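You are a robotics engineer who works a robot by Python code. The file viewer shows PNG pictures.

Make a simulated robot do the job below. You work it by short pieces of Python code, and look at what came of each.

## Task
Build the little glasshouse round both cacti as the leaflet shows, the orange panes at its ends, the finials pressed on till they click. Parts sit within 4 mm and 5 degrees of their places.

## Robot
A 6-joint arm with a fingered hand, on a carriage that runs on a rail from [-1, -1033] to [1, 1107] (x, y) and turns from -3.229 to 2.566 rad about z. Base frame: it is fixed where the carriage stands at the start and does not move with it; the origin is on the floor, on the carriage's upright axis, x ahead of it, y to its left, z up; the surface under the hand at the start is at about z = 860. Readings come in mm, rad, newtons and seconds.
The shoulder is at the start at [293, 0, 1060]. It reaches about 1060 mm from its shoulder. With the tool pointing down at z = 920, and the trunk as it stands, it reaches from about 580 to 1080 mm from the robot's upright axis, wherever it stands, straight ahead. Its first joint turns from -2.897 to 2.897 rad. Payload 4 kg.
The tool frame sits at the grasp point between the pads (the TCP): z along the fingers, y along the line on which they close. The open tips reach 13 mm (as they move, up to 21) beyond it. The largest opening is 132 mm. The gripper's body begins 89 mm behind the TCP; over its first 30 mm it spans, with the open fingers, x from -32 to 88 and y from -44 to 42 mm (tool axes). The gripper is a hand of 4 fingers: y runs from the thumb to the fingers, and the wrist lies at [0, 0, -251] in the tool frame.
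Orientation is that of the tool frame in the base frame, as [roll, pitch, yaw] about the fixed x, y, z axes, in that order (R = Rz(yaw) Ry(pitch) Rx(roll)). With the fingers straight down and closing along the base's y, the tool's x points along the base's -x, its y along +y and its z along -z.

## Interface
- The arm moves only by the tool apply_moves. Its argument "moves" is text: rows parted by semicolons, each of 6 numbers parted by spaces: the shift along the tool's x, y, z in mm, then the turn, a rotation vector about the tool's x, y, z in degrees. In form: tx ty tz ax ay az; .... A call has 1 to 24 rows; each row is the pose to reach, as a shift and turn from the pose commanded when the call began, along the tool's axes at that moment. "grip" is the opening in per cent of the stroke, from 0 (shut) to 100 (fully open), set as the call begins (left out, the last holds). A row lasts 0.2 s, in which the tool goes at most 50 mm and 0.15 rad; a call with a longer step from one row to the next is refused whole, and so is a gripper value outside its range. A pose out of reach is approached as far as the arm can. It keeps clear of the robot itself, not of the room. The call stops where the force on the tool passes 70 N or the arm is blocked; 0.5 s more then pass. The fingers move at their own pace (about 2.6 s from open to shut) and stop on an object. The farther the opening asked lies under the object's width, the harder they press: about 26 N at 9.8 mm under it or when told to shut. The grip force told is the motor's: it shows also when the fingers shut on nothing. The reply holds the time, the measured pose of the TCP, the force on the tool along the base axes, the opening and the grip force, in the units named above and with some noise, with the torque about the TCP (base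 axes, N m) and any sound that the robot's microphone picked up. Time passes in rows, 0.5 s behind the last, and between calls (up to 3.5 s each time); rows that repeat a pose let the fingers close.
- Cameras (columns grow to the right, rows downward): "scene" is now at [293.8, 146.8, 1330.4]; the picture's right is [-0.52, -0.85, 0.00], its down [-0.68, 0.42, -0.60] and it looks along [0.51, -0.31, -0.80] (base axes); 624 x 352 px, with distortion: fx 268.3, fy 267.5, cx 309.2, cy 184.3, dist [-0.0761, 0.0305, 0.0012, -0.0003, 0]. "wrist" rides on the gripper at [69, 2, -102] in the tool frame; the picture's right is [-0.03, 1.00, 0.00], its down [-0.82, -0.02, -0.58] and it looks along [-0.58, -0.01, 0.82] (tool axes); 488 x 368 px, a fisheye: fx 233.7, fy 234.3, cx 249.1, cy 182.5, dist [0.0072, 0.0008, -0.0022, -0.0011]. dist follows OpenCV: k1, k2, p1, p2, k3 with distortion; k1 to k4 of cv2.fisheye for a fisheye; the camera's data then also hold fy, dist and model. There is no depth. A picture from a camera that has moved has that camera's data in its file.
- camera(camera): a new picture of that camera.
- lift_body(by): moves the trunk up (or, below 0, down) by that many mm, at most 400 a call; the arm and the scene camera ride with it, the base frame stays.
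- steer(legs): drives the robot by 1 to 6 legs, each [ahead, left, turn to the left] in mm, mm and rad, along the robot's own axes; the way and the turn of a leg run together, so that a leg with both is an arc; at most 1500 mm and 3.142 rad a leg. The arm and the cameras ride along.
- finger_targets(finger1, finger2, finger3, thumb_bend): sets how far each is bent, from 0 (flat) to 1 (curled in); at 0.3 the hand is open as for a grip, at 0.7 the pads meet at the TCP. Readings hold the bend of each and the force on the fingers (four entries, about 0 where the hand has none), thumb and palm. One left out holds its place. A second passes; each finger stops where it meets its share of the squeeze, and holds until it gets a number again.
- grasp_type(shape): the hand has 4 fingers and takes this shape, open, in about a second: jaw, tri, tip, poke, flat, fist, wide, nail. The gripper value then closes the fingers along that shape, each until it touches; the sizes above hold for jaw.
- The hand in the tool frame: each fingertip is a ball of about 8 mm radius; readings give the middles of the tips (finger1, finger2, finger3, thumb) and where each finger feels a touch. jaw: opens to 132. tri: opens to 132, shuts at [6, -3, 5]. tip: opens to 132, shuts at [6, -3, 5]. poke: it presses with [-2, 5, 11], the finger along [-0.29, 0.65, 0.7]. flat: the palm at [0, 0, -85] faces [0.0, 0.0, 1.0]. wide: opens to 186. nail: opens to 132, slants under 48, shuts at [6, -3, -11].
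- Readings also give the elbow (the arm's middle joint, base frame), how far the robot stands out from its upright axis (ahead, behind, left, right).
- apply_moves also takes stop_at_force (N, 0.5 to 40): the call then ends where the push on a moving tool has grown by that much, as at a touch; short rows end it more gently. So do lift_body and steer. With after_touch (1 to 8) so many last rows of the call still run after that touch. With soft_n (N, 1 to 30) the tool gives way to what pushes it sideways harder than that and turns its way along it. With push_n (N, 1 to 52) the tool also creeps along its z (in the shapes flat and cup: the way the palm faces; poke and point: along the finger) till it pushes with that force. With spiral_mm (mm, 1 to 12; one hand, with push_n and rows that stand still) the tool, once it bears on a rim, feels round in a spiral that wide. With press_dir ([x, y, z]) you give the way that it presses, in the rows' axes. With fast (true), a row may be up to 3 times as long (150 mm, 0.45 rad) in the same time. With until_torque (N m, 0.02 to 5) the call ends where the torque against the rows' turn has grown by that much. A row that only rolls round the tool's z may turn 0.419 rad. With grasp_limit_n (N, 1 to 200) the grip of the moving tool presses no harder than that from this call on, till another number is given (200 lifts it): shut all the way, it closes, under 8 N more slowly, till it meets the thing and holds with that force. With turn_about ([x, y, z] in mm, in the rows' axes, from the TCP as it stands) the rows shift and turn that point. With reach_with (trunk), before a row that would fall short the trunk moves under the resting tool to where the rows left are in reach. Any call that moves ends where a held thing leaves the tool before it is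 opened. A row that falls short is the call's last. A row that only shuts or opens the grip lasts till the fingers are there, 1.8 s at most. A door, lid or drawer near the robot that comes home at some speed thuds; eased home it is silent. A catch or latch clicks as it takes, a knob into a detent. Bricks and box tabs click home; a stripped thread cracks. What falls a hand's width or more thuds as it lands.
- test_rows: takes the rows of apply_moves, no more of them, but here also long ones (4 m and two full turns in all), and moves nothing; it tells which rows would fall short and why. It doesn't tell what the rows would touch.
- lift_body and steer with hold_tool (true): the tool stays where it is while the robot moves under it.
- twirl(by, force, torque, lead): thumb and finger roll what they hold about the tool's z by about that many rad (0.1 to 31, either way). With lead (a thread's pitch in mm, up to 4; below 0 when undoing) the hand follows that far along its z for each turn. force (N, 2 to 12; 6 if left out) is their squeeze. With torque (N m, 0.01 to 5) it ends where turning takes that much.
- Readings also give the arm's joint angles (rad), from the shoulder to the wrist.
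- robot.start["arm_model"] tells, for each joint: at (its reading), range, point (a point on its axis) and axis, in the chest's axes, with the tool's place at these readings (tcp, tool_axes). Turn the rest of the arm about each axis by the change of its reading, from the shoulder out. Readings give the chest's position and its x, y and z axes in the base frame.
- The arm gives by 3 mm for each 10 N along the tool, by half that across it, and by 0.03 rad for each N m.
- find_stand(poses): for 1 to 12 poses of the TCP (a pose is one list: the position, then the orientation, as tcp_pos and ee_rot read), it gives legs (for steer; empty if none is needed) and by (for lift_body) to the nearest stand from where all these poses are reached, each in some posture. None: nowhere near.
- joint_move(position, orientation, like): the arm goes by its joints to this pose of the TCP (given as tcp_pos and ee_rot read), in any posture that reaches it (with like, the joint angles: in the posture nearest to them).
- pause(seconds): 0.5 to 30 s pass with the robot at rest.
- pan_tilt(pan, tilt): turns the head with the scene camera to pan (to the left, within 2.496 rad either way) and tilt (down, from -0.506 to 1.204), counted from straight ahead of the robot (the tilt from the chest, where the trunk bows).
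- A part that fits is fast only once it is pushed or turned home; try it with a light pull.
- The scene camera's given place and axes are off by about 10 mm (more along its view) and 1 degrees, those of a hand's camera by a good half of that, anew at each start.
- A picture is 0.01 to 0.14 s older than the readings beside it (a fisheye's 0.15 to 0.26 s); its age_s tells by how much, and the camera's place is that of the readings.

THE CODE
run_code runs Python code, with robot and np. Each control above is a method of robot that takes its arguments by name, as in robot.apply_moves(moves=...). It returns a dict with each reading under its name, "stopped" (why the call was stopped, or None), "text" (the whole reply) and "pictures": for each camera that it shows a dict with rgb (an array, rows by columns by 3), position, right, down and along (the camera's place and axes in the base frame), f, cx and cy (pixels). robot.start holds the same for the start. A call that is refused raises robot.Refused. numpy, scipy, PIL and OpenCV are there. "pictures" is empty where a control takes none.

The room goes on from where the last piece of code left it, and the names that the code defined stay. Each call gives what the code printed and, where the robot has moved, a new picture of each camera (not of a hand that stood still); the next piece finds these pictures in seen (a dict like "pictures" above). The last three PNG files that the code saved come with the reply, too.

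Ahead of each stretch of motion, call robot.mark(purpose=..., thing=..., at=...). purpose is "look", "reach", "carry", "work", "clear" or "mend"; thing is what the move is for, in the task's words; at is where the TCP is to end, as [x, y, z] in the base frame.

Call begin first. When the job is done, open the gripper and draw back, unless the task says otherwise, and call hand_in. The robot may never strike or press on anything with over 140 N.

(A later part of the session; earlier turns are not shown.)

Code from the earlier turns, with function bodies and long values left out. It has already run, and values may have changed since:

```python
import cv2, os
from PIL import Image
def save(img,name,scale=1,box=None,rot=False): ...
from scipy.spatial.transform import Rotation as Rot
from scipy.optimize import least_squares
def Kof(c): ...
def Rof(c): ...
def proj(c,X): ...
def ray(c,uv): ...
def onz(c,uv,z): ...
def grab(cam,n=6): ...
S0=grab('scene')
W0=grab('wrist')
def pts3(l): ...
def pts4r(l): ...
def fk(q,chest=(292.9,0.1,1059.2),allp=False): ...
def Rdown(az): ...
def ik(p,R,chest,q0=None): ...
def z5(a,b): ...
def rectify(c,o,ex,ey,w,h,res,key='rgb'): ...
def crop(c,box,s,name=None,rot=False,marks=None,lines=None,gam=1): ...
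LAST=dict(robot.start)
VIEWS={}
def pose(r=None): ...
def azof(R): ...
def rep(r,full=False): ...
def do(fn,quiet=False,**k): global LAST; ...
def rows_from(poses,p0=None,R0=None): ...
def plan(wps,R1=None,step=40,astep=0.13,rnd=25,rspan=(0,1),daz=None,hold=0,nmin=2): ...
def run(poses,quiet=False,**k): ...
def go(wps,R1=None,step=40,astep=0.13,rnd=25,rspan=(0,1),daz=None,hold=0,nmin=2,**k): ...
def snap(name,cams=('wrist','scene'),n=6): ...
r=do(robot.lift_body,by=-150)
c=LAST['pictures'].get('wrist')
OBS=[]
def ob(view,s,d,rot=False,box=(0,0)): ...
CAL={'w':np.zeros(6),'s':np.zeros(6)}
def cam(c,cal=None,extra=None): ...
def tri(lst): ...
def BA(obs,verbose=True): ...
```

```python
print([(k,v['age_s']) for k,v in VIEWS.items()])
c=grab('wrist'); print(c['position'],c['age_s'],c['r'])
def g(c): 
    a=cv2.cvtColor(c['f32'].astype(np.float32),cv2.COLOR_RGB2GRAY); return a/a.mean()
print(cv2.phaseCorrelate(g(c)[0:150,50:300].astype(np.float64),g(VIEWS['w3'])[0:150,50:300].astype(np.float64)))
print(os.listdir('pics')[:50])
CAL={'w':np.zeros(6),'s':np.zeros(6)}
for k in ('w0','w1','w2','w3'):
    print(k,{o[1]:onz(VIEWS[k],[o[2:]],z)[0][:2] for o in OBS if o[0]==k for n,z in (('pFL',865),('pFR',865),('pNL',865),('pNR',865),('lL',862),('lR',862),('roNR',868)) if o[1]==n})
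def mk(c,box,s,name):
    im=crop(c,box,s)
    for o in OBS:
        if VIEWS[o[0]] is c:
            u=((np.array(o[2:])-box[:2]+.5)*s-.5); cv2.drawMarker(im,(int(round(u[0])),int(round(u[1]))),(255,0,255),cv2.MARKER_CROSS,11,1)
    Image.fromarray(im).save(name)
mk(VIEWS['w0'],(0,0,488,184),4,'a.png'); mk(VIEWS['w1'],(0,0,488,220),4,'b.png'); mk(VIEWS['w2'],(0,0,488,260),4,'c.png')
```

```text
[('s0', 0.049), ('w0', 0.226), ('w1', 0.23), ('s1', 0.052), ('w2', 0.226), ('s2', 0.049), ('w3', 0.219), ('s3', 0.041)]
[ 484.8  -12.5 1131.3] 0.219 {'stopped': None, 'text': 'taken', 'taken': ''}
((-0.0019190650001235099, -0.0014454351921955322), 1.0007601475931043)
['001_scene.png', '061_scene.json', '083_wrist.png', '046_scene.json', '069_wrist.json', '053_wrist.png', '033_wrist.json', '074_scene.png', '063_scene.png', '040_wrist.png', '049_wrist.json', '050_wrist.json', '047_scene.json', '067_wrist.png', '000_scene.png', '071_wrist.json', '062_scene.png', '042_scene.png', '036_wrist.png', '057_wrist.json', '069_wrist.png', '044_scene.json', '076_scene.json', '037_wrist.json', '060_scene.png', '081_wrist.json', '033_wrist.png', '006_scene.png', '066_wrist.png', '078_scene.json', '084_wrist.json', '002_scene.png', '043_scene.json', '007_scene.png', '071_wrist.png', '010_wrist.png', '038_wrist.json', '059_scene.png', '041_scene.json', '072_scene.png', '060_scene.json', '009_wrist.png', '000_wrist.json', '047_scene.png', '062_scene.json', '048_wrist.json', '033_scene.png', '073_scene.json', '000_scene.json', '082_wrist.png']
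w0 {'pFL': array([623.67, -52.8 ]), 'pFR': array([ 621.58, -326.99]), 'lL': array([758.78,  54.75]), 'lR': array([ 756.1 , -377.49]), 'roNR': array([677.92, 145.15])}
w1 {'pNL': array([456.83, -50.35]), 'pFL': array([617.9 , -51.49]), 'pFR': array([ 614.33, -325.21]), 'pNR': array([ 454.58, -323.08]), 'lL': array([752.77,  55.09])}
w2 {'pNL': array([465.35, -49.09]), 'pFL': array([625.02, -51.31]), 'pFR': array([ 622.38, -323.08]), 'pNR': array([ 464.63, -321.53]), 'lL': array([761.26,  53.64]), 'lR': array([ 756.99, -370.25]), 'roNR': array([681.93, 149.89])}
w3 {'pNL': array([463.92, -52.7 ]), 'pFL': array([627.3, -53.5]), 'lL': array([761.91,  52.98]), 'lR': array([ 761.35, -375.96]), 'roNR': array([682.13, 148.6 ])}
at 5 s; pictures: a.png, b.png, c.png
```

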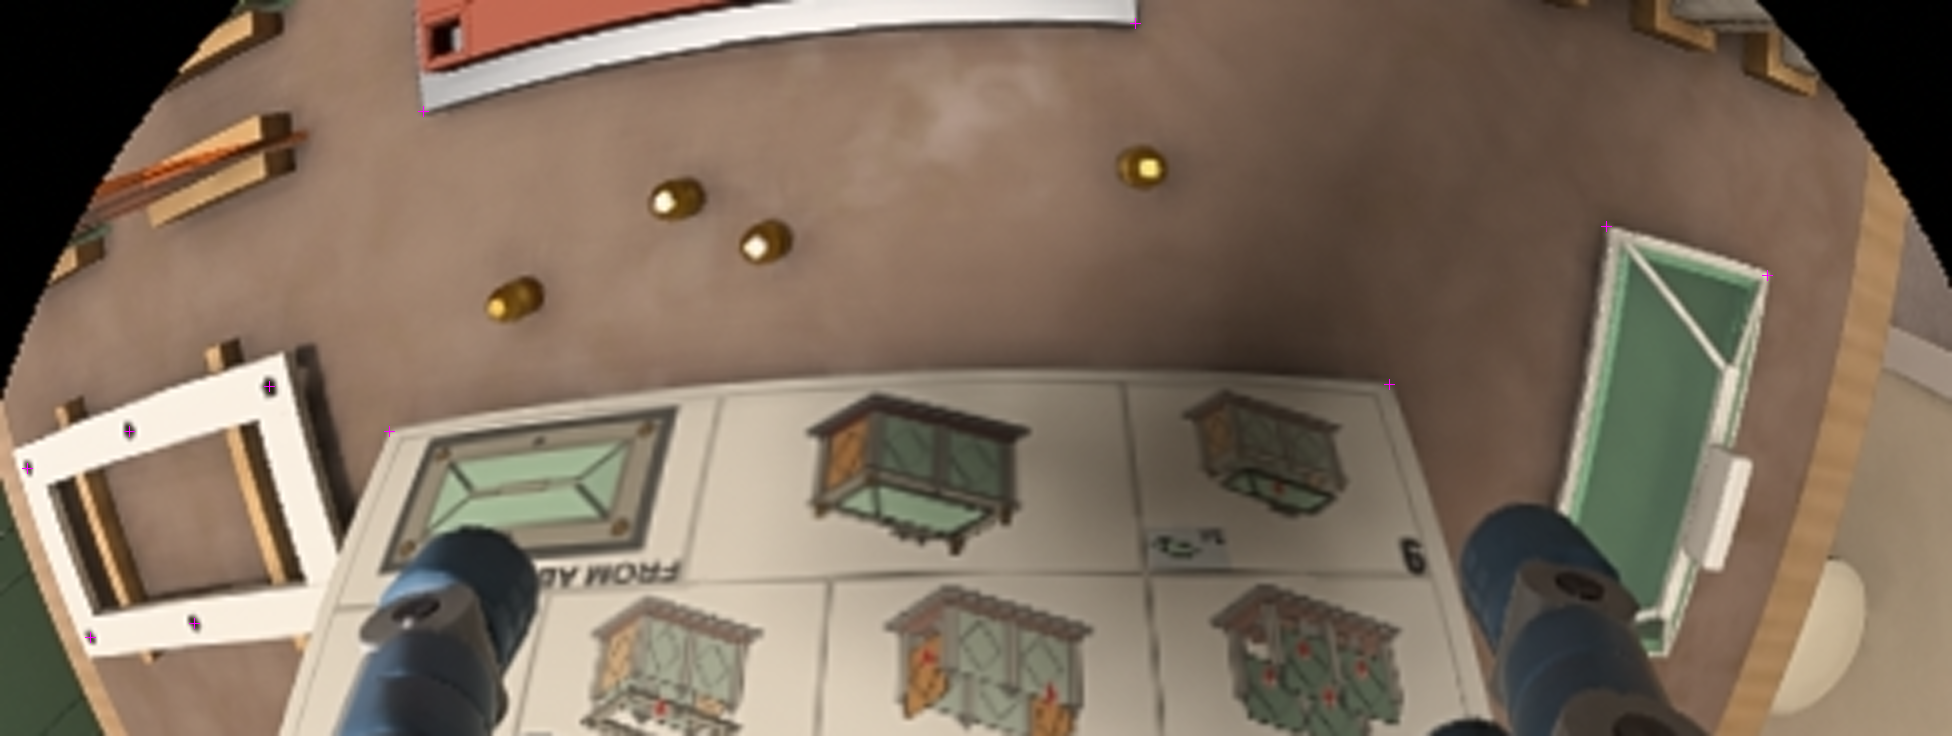

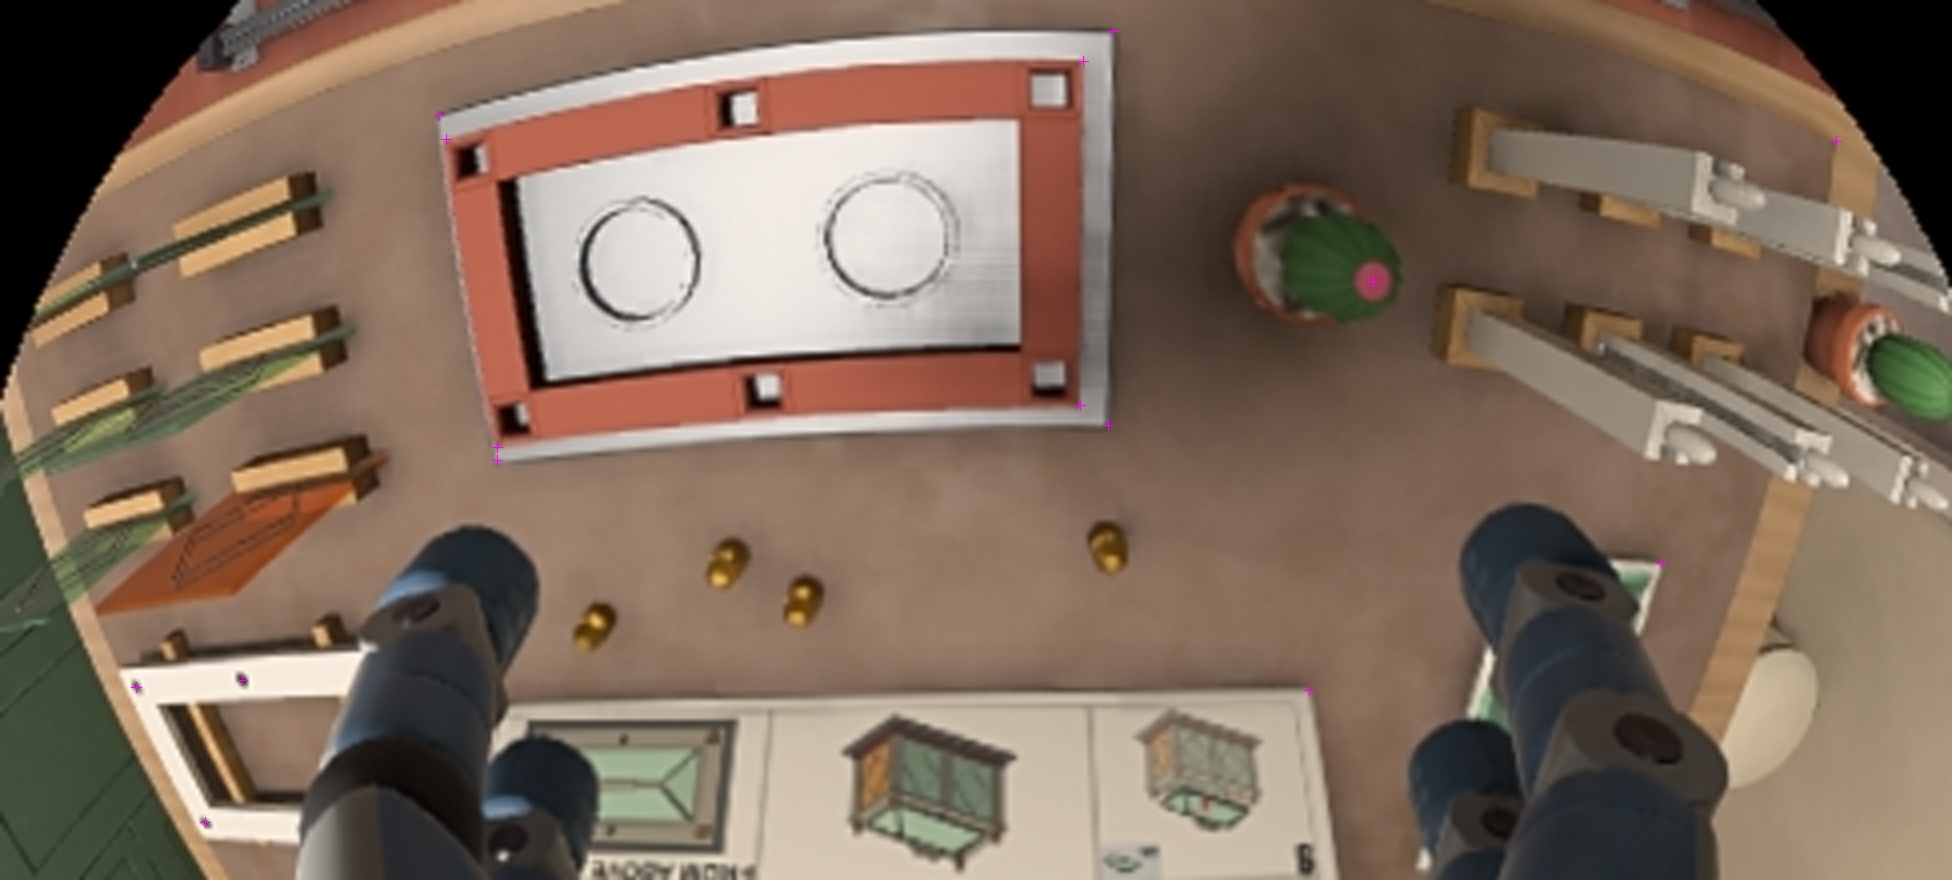

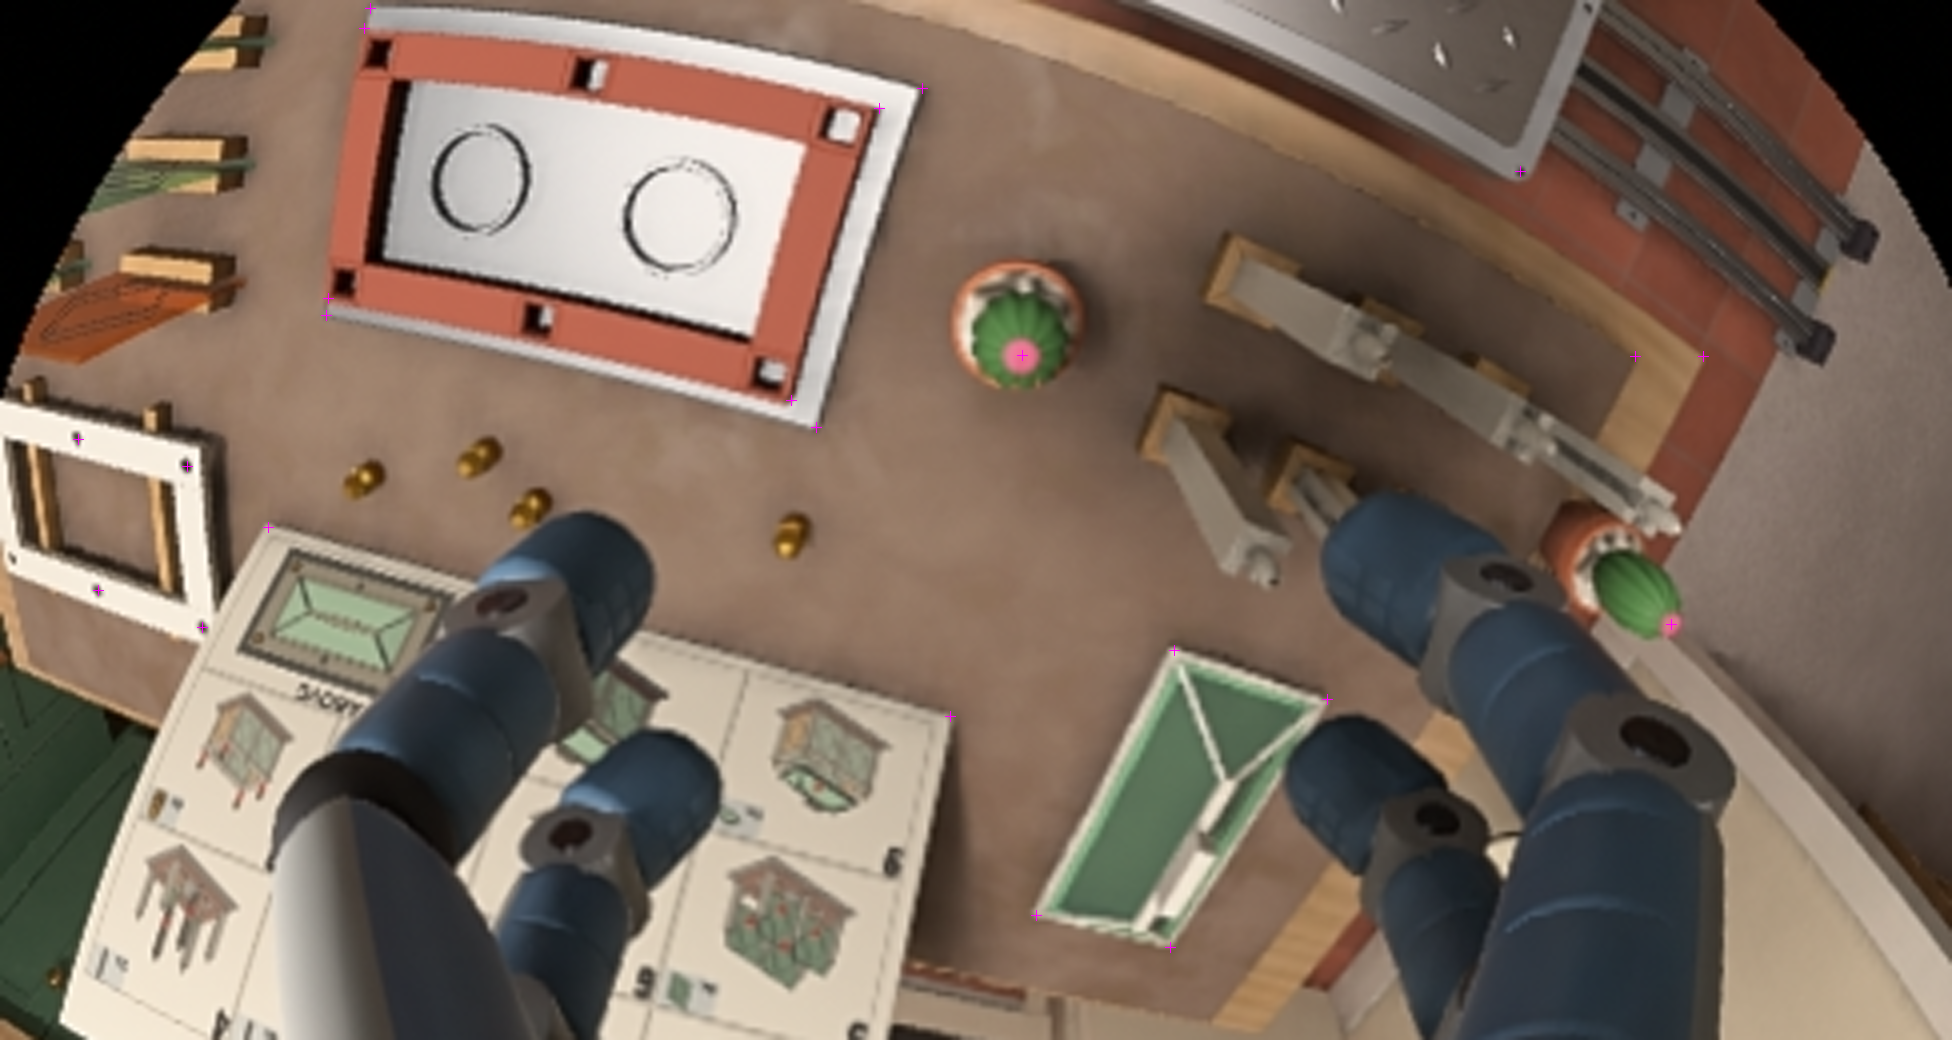

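```python
MS=[]
def addM(read,c):
    p,R=pose(read); MS.append((R.T@(c['position']-p),R.T@Rof(c)))
for k in ('w0','w1','w2','w3'): addM(VIEWS[k]['read'],VIEWS[k])
def Mest():
    return np.mean([m[0] for m in MS],0),Rot.from_matrix(np.array([m[1] for m in MS])).mean().as_matrix()
def tcp_of(c):
    t,Rm=Mest(); R=Rof(c)@Rm.T; return c['position']-R@t,R
print(Mest())
def circ3(C,n,r,N=40):
    n=np.array(n,float)/np.linalg.norm(n); a=np.cross(n,[1,0,0] if abs(n[0])<.9 else [0,1,0]); a/=np.linalg.norm(a); b=np.cross(n,a)
    t=np.linspace(0,2*np.pi,N+1)[:,None]; return np.array(C)+r*(np.cos(t)*a+np.sin(t)*b)
def tips_outline(k,r=8):
    c=cam(k); p,R=tcp_of(VIEWS[k]); L=[]
    for t in VIEWS[k]['read']['fingertips']:
        C=p+R@np.array(t); L.append(circ3(C,C-c['position'],r))
    return L
VSIG={'w1':(8,3),'w2':(4,15),'w3':(1,2),'s3':(1,1)}
VEX={}
def BA(obs,verbose=True):
    names=sorted({o[1] for o in obs}); names=[n for n in names if sum(o[1]==n for o in obs)>1]; obs=[o for o in obs if o[1] in names]
    views=sorted({o[0] for o in obs}); nv=len(views)
    X0=np.array([tri([(cam(o[0]),o[2:]) for o in obs if o[1]==n]) for n in names])
    sg=np.array([np.repeat(VSIG.get(v,(.3,.5)),3) for v in views])
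    def f(x):
        cal={'w':x[:6],'s':x[6:12]}; E=x[12:12+6*nv].reshape(-1,6); X=x[12+6*nv:].reshape(-1,3); res=[]
        for v,e in zip(views,E):
            oo=[o for o in obs if o[0]==v]
            res.append(((proj(cam(v,cal,e),X[[names.index(o[1]) for o in oo]])-np.array([o[2:] for o in oo]))/.4).ravel())
        return np.concatenate(res+[(E/sg).ravel(),x[:3]/4,x[3:6]/8,x[6:9]/8,x[9:12]/15])
    s=least_squares(f,np.r_[CAL['w'],CAL['s'],np.zeros(6*nv),X0.ravel()],loss='soft_l1')
    C=np.linalg.inv(s.jac.T@s.jac); sd=np.sqrt(np.diag(C))
    CAL['w']=s.x[:6].copy(); CAL['s']=s.x[6:12].copy(); X=dict(zip(names,s.x[12+6*nv:].reshape(-1,3)))
    VEX.update(zip(views,s.x[12:12+6*nv].reshape(-1,6)))
    if verbose:
        print('w',s.x[:6],sd[:6]); print('s',s.x[6:12],sd[6:12]); print('rms px',.4*np.sqrt(np.mean(s.fun[:2*len(obs)]**2))); print(VEX)
        for i,n in enumerate(names): print(n,X[n],[(o[0],round(float(np.linalg.norm(proj(cam(o[0],extra=VEX[o[0]]),X[n])[0]-o[2:])),1)) for o in obs if o[1]==n])
    return X
X=BA(OBS)
crop(cam('w3'),(90,110,410,240),6,'a.png',lines=tips_outline('w3'))
crop(cam('w0'),(80,110,420,240),5,'b.png',lines=tips_outline('w0'))
```

```text
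(array([  69.45,    1.29, -101.17]), array([[-0.03, -0.82, -0.58],
       [ 1.  , -0.02, -0.01],
       [-0.  , -0.58,  0.82]]))
w [-0.67  0.55 -0.73  2.16  0.5   1.64] [3.24 3.4  3.6  4.56 5.58 4.99]
s [ 7.31  3.86  1.87 -9.79 26.14 -4.  ] [4.14 3.99 3.94 4.24 5.35 5.52]
rms px 0.35415997118080916
{'s1': array([ 0.02,  0.01, -0.03,  0.04,  0.01, -0.01]), 's3': array([-0.17, -0.04,  0.43, -0.2 ,  0.01,  0.03]), 'w0': array([ 0.02, -0.02, -0.03,  0.06,  0.05, -0.03]), 'w1': array([-0.6 ,  6.69,  3.61, -0.93, -0.98, -0.73]), 'w2': array([-0.9 ,  1.31, -1.76,  2.15, -3.01, -3.23]), 'w3': array([-0.18,  0.07,  0.36, -0.43, -0.37,  1.02])}
c1 [545.79  15.74 966.95] [('w1', 0.1), ('w2', 0.1), ('w3', 0.1), ('s1', 0.1), ('s3', 0.3)]
c2 [541.84 337.52 959.15] [('w2', 0.5), ('w3', 0.3), ('s1', 0.1)]
hFL [ 831.86 -431.99  881.54] [('w2', 0.4), ('s1', 0.5)]
hFM [ 828.07 -535.66  885.75] [('w2', 0.4), ('w0', 0.2), ('s1', 0.1), ('s3', 0.2)]
hFR [ 828.87 -652.55  882.95] [('w1', 0.1), ('w0', 0.0), ('s3', 0.1)]
hNL [ 717.18 -422.48  886.05] [('w2', 0.1), ('w0', 0.1), ('s1', 0.1), ('s3', 0.1)]
hNM [ 717.64 -536.43  884.2 ] [('w1', 0.2), ('w2', 0.2), ('w0', 0.1), ('s1', 0.1), ('s3', 0.2)]
hNR [ 716.09 -648.49  885.15] [('w1', 0.0), ('w0', 0.0)]
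lL [756.46  50.97 869.57] [('w1', 0.2), ('w2', 0.7), ('w3', 1.0), ('w0', 0.4), ('s1', 0.6), ('s3', 0.2)]
lR [ 755.05 -372.15  866.36] [('w2', 0.3), ('w3', 0.7), ('w0', 1.2), ('s1', 0.7), ('s3', 0.2)]
matNL [439.02 316.78 861.46] [('w1', 0.6), ('w2', 0.3), ('w3', 0.6), ('s1', 0.4)]
matNR [ 426.19 -681.43  863.62] [('s1', 0.4), ('s3', 0.3)]
pFL [623.39 -53.69 872.32] [('w1', 0.1), ('w2', 0.4), ('w3', 0.4), ('w0', 0.3), ('s1', 0.3), ('s3', 0.7)]
pFR [ 620.94 -325.15  869.34] [('w1', 0.3), ('w2', 0.4), ('w0', 0.2)]
pNL [464.6  -52.02 871.96] [('w1', 0.2), ('w2', 0.1), ('w3', 0.3), ('s1', 0.5), ('s3', 0.2)]
pNR [ 462.74 -322.12  871.54] [('w1', 0.5), ('w2', 0.8), ('s1', 0.6), ('s3', 0.7)]
plate [386.84 216.46 848.79] [('w2', 0.1), ('s1', 0.1)]
rFL [608.99 -66.7  891.6 ] [('w1', 0.2), ('w2', 1.0), ('w3', 2.2), ('s1', 0.4), ('s3', 0.9)]
rFR [ 608.24 -311.74  888.09] [('w1', 0.5), ('w2', 1.0), ('w3', 0.4), ('s1', 0.4), ('s3', 0.2)]
rNL [478.11 -64.74 890.36] [('w1', 0.3), ('w2', 0.6), ('w3', 0.3), ('s1', 0.9), ('s3', 0.5)]
rNR [ 475.08 -309.31  889.17] [('w1', 0.2), ('w2', 0.5), ('s1', 1.1), ('s3', 0.3)]
roFL [882.86 236.37 873.59] [('w2', 0.1), ('s1', 0.2), ('s3', 0.1)]
roFR [877.53 141.11 875.91] [('w2', 0.2), ('w3', 0.1), ('s1', 0.8), ('s3', 0.2)]
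roNL [678.83 238.19 874.94] [('w1', 0.7), ('w2', 0.2), ('w0', 0.5), ('s1', 0.1), ('s3', 0.0)]
roNR [678.96 144.88 872.63] [('w2', 0.5), ('w3', 0.2), ('w0', 1.5), ('s1', 1.0), ('s3', 0.4)]
tFL [965.52 361.85 857.97] [('s1', 0.1), ('s3', 0.1)]
tNL [413.83 367.82 851.98] [('w2', 0.0), ('w3', 0.0)]
tNR [ 407.42 -735.67  852.16] [('s1', 0.0), ('s3', 0.0)]
at 5 s; pictures: a.png, b.png
```

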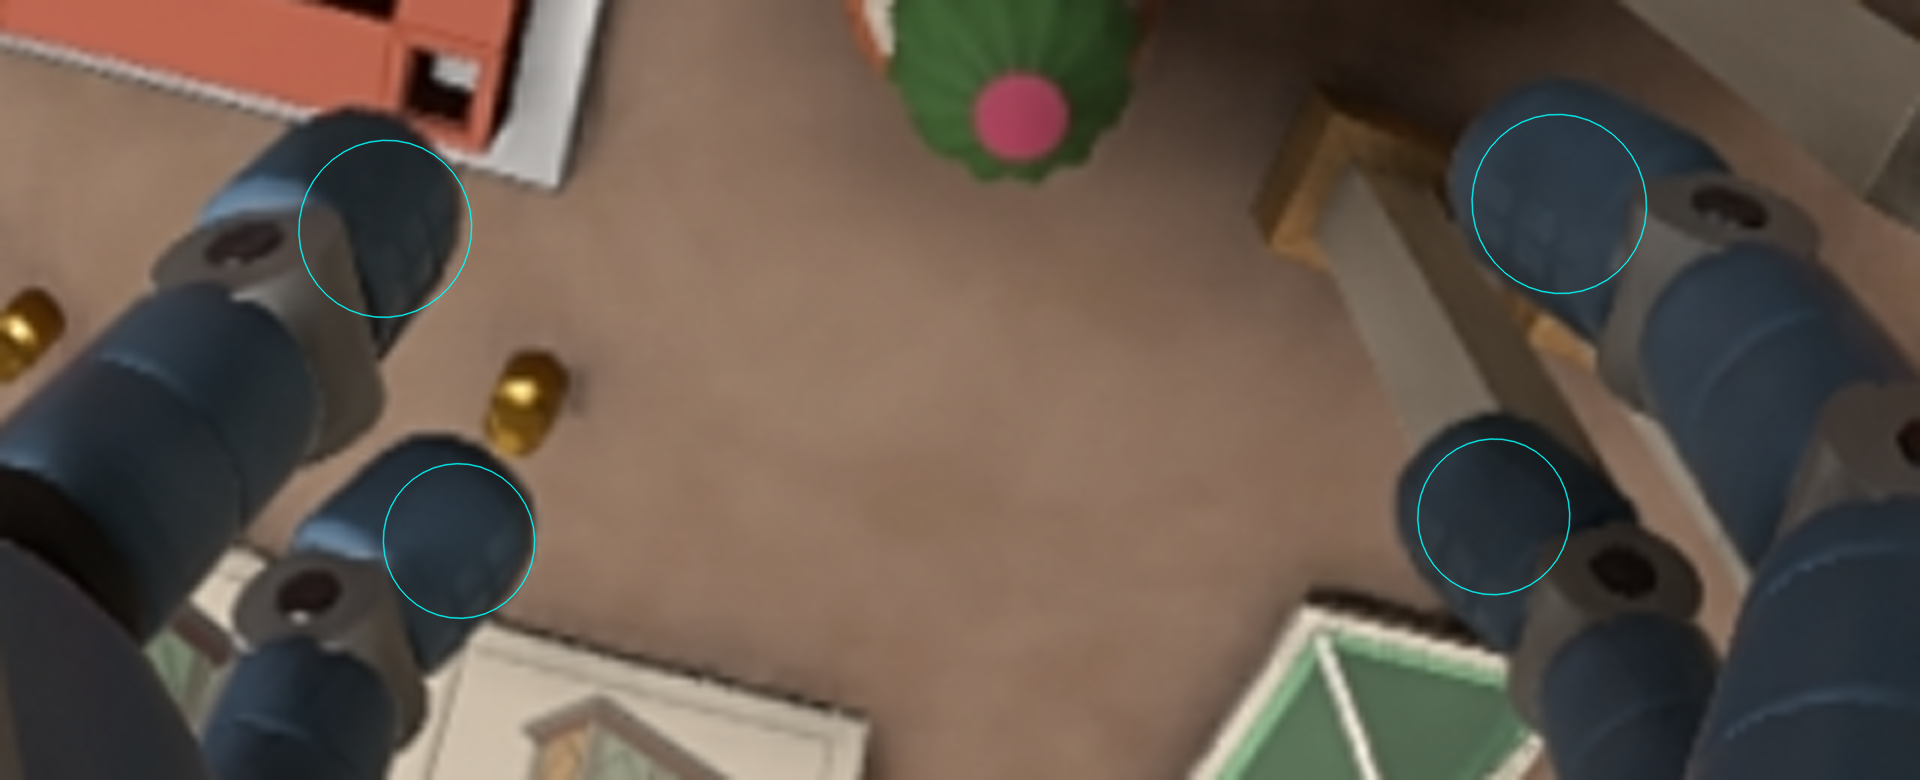

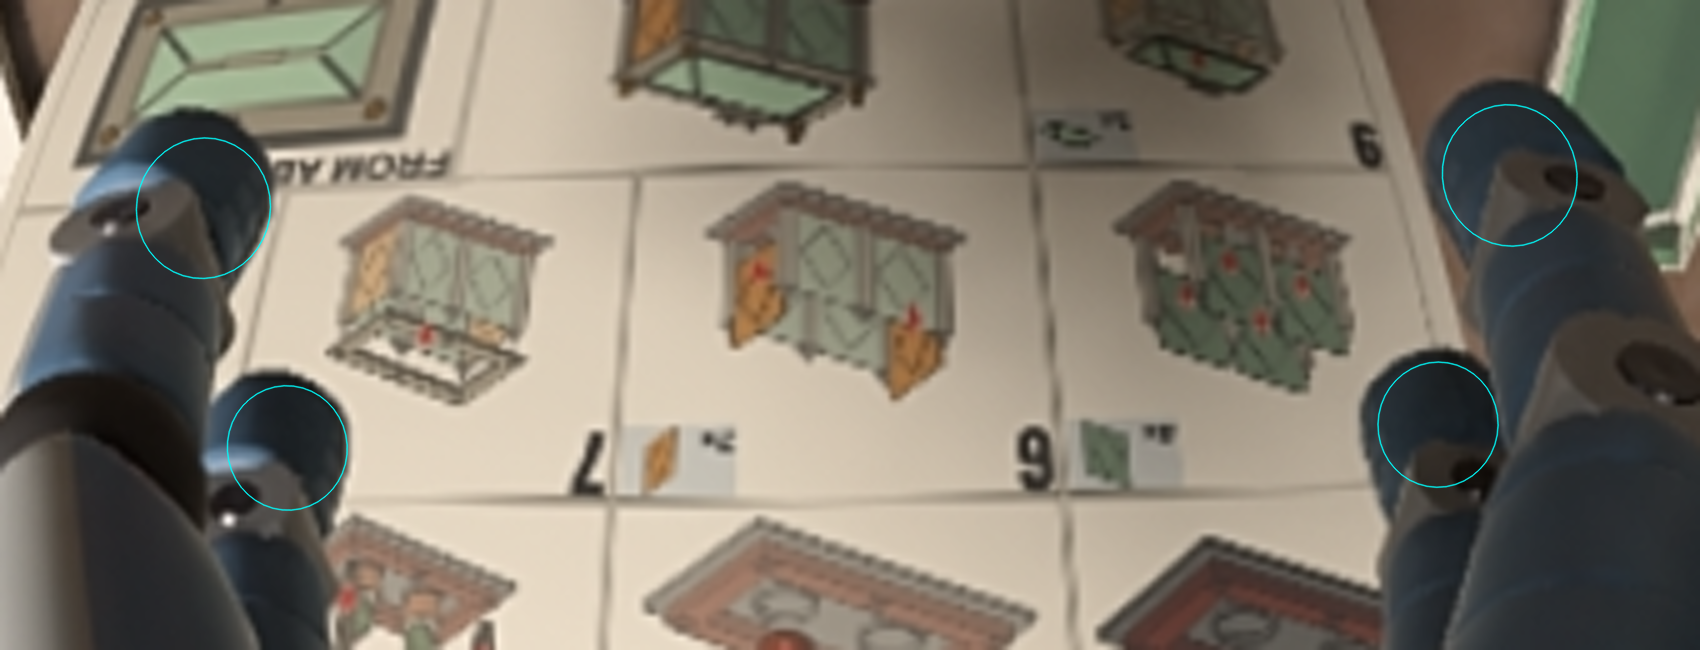

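```python
from scipy.ndimage import map_coordinates, gaussian_filter1d
def imgf(c):
    if 'lin' not in c: c['lin']=np.asarray(c.get('f32',c['rgb']),np.float32)
    return c['lin']
def find_edges(c,uv,nrm,w=2.5,ch=None,pol=0,thr=4):
    """subpixel edge along normals; ch: colour weights, pol: sign of the step along the normal"""
    im=imgf(c); t=np.arange(-w-1.5,w+1.51,.125); tg=np.stack([-nrm[:,1],nrm[:,0]],1)
    prof=0
    for o in (-.7,0,.7):
        P=uv[:,None,:]+t[None,:,None]*nrm[:,None,:]+o*tg[:,None,:]
        prof=prof+np.stack([map_coordinates(im[...,k],[P[...,1],P[...,0]],order=1,mode='nearest') for k in range(3)],-1)/3
    d=gaussian_filter1d(prof,4,axis=1,order=1)*8
    if ch is None: G=np.linalg.norm(d,axis=2)/1.73
    else:
        G=d@np.array(ch,float); G=G*pol if pol else np.abs(G)
    m=(np.abs(t)<=w); Gm=np.where(m[None],G*np.exp(-.5*(t/(w*1.1))**2)[None],-1e9)
    i=Gm.argmax(1); ar=np.arange(len(uv))
    for _ in range(6):
        i=np.clip(i+np.where(G[ar,i+1]>G[ar,i],1,np.where(G[ar,i-1]>G[ar,i],-1,0)),1,len(t)-2)
    a,b,cc=G[ar,i-1],G[ar,i],G[ar,i+1]
    off=t[i]+.125*np.clip(.5*(a-cc)/(a-2*b+cc-1e-9),-1,1)
    H,W=im.shape[:2]
    ok=(b>thr)&(np.abs(off)<w)&(uv[:,0]>3)&(uv[:,0]<W-4)&(uv[:,1]>3)&(uv[:,1]<H-4)
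    if c['model']=='fisheye': ok&=np.hypot(uv[:,0]-c['cx'],uv[:,1]-c['cy'])<250
    return uv+off[:,None]*nrm,ok,b
def tip_obs(k):
    c=cam(k); p,R=tcp_of(VIEWS[k]); out=[]
    for t in VIEWS[k]['read']['fingertips']:
        C=p+R@np.array(t); u=proj(c,C)[0]+TIPOFF; rad=8.6/np.linalg.norm(C-c['position'])*c['f']
        a=np.radians(np.arange(-110,11,10)) if t[1]<0 else np.radians(np.arange(-190,-69,10))
        n=np.stack([np.cos(a),np.sin(a)],1); e,ok,_=find_edges(VIEWS[k],u+rad*n,n,w=4,ch=(1,0,0),pol=1)
        out.append((k,np.array(t),e[ok]))
    return out
TIPOFF=np.array([-2.5,-3.5])
TIPS=tip_obs('w0')+tip_obs('w1')+tip_obs('w3')
def tip_res(cal,rad,dz=0):
    res=[]
    for k,t,e in TIPS:
        c=cam(k,cal); p,R=tcp_of(VIEWS[k]); C=p+R@(t+[0,0,dz])-c['position']; v=ray(c,e)
        res.append(np.linalg.norm(np.cross(v,C),axis=1)-rad)
    return np.concatenate(res)
s=least_squares(lambda x:np.r_[tip_res({'w':x[:6]},x[6])/.5,x[:3]/4,x[3:6]/8],np.r_[np.zeros(6),8.5],loss='soft_l1')
print(s.x,np.sqrt(np.diag(np.linalg.inv(s.jac.T@s.jac))),np.std(tip_res({'w':s.x[:6]},s.x[6])))
c=cam('w3',{'w':s.x[:6]}); p,R=tcp_of(VIEWS['w3']); print(R.T@(c['position']-p),np.round(R.T@Rof(c),4).tolist())
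im=crop(c,(90,110,410,240),6,lines=[circ3(p+R@t,p+R@t-c['position'],s.x[6]) for t in np.array(VIEWS['w3']['read']['fingertips'])])
for k,t,e in TIPS:
    if k=='w3':
        for u in (e-[90,110]+.5)*6-.5: cv2.circle(im,(int(u[0]),int(u[1])),2,(255,0,0),-1)
Image.fromarray(im).save('a.png')
```

```text
[ 2.09  1.62  1.74 10.38 -8.63 -4.72 10.37] [0.86 0.88 0.39 5.83 5.23 1.5  0.25] 0.4773016256008282
[  67.07    3.33 -100.69] [[-0.0268, -0.8218, -0.5691], [0.9996, -0.0165, -0.0232], [0.0096, -0.5695, 0.8219]]
at 5 s; pictures: a.png
```

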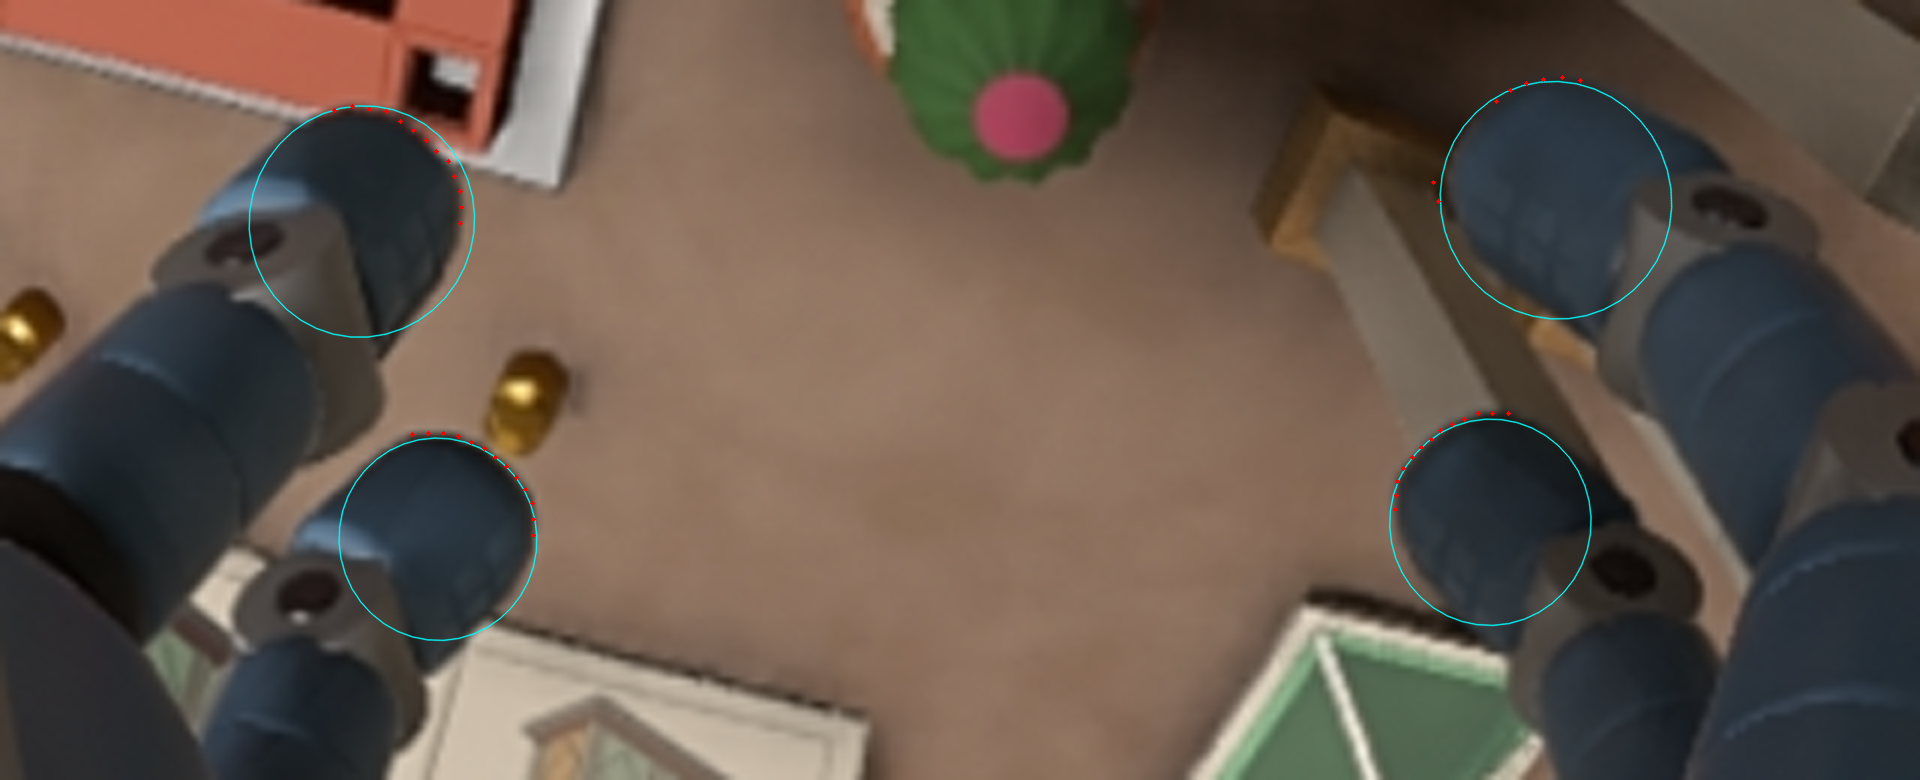

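```python
def Rz(a): return Rot.from_rotvec([0,0,np.radians(a)]).as_matrix()
def seg(a,b,n,m=.08):
    t=np.linspace(m,1-m,n)[:,None]; a=np.array(a,float); b=np.array(b,float); d=(b-a)/np.linalg.norm(b-a)
    return a+t*(b-a),np.tile(d,(n,1))
def rect_edges(cx,cy,a,b,z,sp=8,m=.1):
    C=[(cx+a,cy-b,z),(cx+a,cy+b,z),(cx-a,cy+b,z),(cx-a,cy-b,z)]
    return [seg(C[i],C[(i+1)%4],sp[i%2] if hasattr(sp,'__len__') else sp,m) for i in range(4)]
def ring(cx,cy,r,z,n=24,a0=0,a1=360):
    t=np.radians(np.linspace(a0,a1,n,endpoint=False)); return np.stack([cx+r*np.cos(t),cy+r*np.sin(t),z+0*t],1),np.stack([-np.sin(t),np.cos(t),0*t],1)
def cat(E): return np.concatenate([e[0] for e in E]),np.concatenate([e[1] for e in E])
def place(E,x,y,yaw):
    P,D=E; R=Rz(yaw); return P@R.T+[x,y,0],D@R.T
def measure(c,P,D,w=2.5,ch=None,pol=0,thr=4,mask=None):
    uv=proj(c,P); tg=proj(c,P+.3*D)-uv; tg/=np.linalg.norm(tg,axis=1)[:,None]+1e-12; n=np.stack([tg[:,1],-tg[:,0]],1)
    e,ok,g=find_edges(c,uv,n,w,ch,pol,thr)
    ok&=((P-c['position'])@c['along']>0)|(c['model']=='fisheye')
    if mask is not None:
        H,W=mask.shape; ok&=~mask[np.clip(e[:,1].round().astype(int),0,H-1),np.clip(e[:,0].round().astype(int),0,W-1)]
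    return e,n,ok
def handmask(k):
    c=VIEWS[k]
    if 'mask' in c: return c['mask']
    H,W=c['rgb'].shape[:2]; m=np.zeros((H,W),np.uint8); cc=cam(k)
    p,R=tcp_of(VIEWS['w'+k[1:]]) if 'w'+k[1:] in VIEWS else pose(c['read'])
    for t in np.array(c['read']['fingertips']):
        sy=np.sign(t[1]) if abs(t[1])>1 else 1; sx=np.sign(t[0])*18
        kn=np.array([sx,sy*max(abs(t[1])*.55+36,45),-45]); bs=np.array([sx,sy*36,-88]); dp=np.array([t[0]*.7+sx*.3,t[1]+sy*(4+(74-abs(t[1]))*.17),t[2]-15])
        for a,b,r in ((t,dp,11),(dp,kn,12),(kn,bs,14)):
            for u in np.linspace(0,1,10):
                C=p+R@(a+(b-a)*u); v=C-cc['position']
                if v@cc['along']<8: continue
                cv2.fillPoly(m,[np.clip(proj(cc,circ3(C,v,r,12)),-3000,3000).round().astype(np.int32)],1)
    if c['model']=='fisheye': m[315:]=1
    c['mask']=m>0; return c['mask']
def vcam(k): return cam(k,extra=VEX.get(k))
def efit(model,x0,views,prior=None,ws=(3,2,1.5),verbose=True,sig=.3,usemask=True):
    """model(x,k,c) -> list of (P,D,opts)"""
    x=np.array(x0,float); cs={k:vcam(k) for k in views}
    for w in ws:
        M={k:[measure(cs[k],P,D,w=w,mask=handmask(k) if usemask else None,**o) for P,D,o in model(x,k,cs[k])] for k in views}
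        def f(x,pr=True):
            res=[np.zeros(0)]
            for k in views:
                mm=model(x,k,cs[k])
                if not mm: continue
                P=np.concatenate([q[0] for q in mm]); e=np.concatenate([q[0] for q in M[k]]); n=np.concatenate([q[1] for q in M[k]]); ok=np.concatenate([q[2] for q in M[k]])
                res.append(((proj(cs[k],P[ok])-e[ok])*n[ok]).sum(1)/sig)
            if pr and prior is not None: res.append((x-x0)/np.array(prior))
            return np.concatenate(res)
        s=least_squares(f,x,loss='cauchy',diff_step=None,x_scale=1.); x=s.x
    r=f(x,False); sd=np.sqrt(np.diag(np.linalg.pinv(s.jac.T@s.jac)))
    if verbose: print('fit',x,'\n sd',sd,'n',len(r),'med px %.2f'%(sig*np.median(np.abs(r))))
    efit.M=M; return x
def show(model,x,k,box,s,name=None,gam=1,pts=True):
    c=vcam(k); im=crop(c,box,s,gam=gam)
    for P,D,o in model(x,k,c):
        for u in (proj(c,P)-box[:2]+.5)*s-.5: cv2.circle(im,(int(round(u[0]*16)),int(round(u[1]*16))),28,(0,255,255),-1,cv2.LINE_AA,4)
    if name: Image.fromarray(im).save(name)
    return im
def base_model(x,k,c):
    cx,cy,yaw,pa,pb,pz,ra,rb,rz,ia,ib,sx,sy,sh,ry,rr,rgz=x
    out=[]; L=dict(ch=(.33,.33,.33)); RED=dict(ch=(1,-.5,-.5))
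    out.append(place(cat(rect_edges(0,0,pa,pb,pz,(20,12),.05)),cx,cy,yaw)+(dict(ch=(0,.5,.5),pol=1*SGN),))
    out.append(place(cat(rect_edges(0,0,ra,rb,rz,(20,12),.05)),cx,cy,yaw)+(dict(ch=(1,-.5,-.5),pol=1*SGN),))
    out.append(place(cat(rect_edges(0,0,ia,ib,rz,(16,8),.05)),cx,cy,yaw)+(dict(ch=(1,-.5,-.5),pol=-1*SGN),))
    E=[]
    for i in (-1,1):
        for j in (-1,0,1): E+=rect_edges(i*sx,j*sy,sh,sh,rz,3,.3)
    out.append(place(cat(E),cx,cy,yaw)+(dict(ch=(1,-.5,-.5),pol=-1*SGN),))
    return out
SGN=-1
print(onz(vcam('w3'),[(520/4,260/4),(262/4,224/4),(440/4,260/4),(598/4,260/4)],876))
print(onz(vcam('w1'),[(1049/4,89/4),(1049/4,377/4),(738/4,107/4),(1031/4,89/4),(1067/4,89/4),(1019/4,121/4)],890))
xb0=[543,-188,-.5,79.5,135.5,872,66,122.5,890,43,100,54.5,111.5,7,50,24,876]
xb=efit(base_model,xb0,['w1','w2','w3','s1','s3'],prior=[10]*17)
show(base_model,xb,'w3',(10,0,230,150),8,'a.png'); show(base_model,xb,'s3',(295,65,490,190),9,'b.png')
```

```text
[[ 543.47 -135.28  876.  ]
 [ 543.31 -236.1   876.  ]
 [ 547.48 -162.57  876.  ]
 [ 539.26 -110.78  876.  ]]
[[ 489.58  -76.52  890.  ]
 [ 599.03  -77.89  890.  ]
 [ 488.07 -186.88  890.  ]
 [ 489.54  -82.8   890.  ]
 [ 489.57  -70.24  890.  ]
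 [ 501.43  -87.25  890.  ]]
fit [ 543.35 -189.07   -0.59   83.4   139.31  868.45   61.28  117.15  889.56   49.23  100.     55.61  111.59   11.61   50.     24.    876.  ] 
 sd [ 0.09  0.19  0.04  0.11  0.21  0.27  0.21  0.36  0.24  0.18 10.    0.11  0.2   0.1  10.   10.   10.  ] n 392 med px 0.27
at 5 s; pictures: a.png, b.png
```

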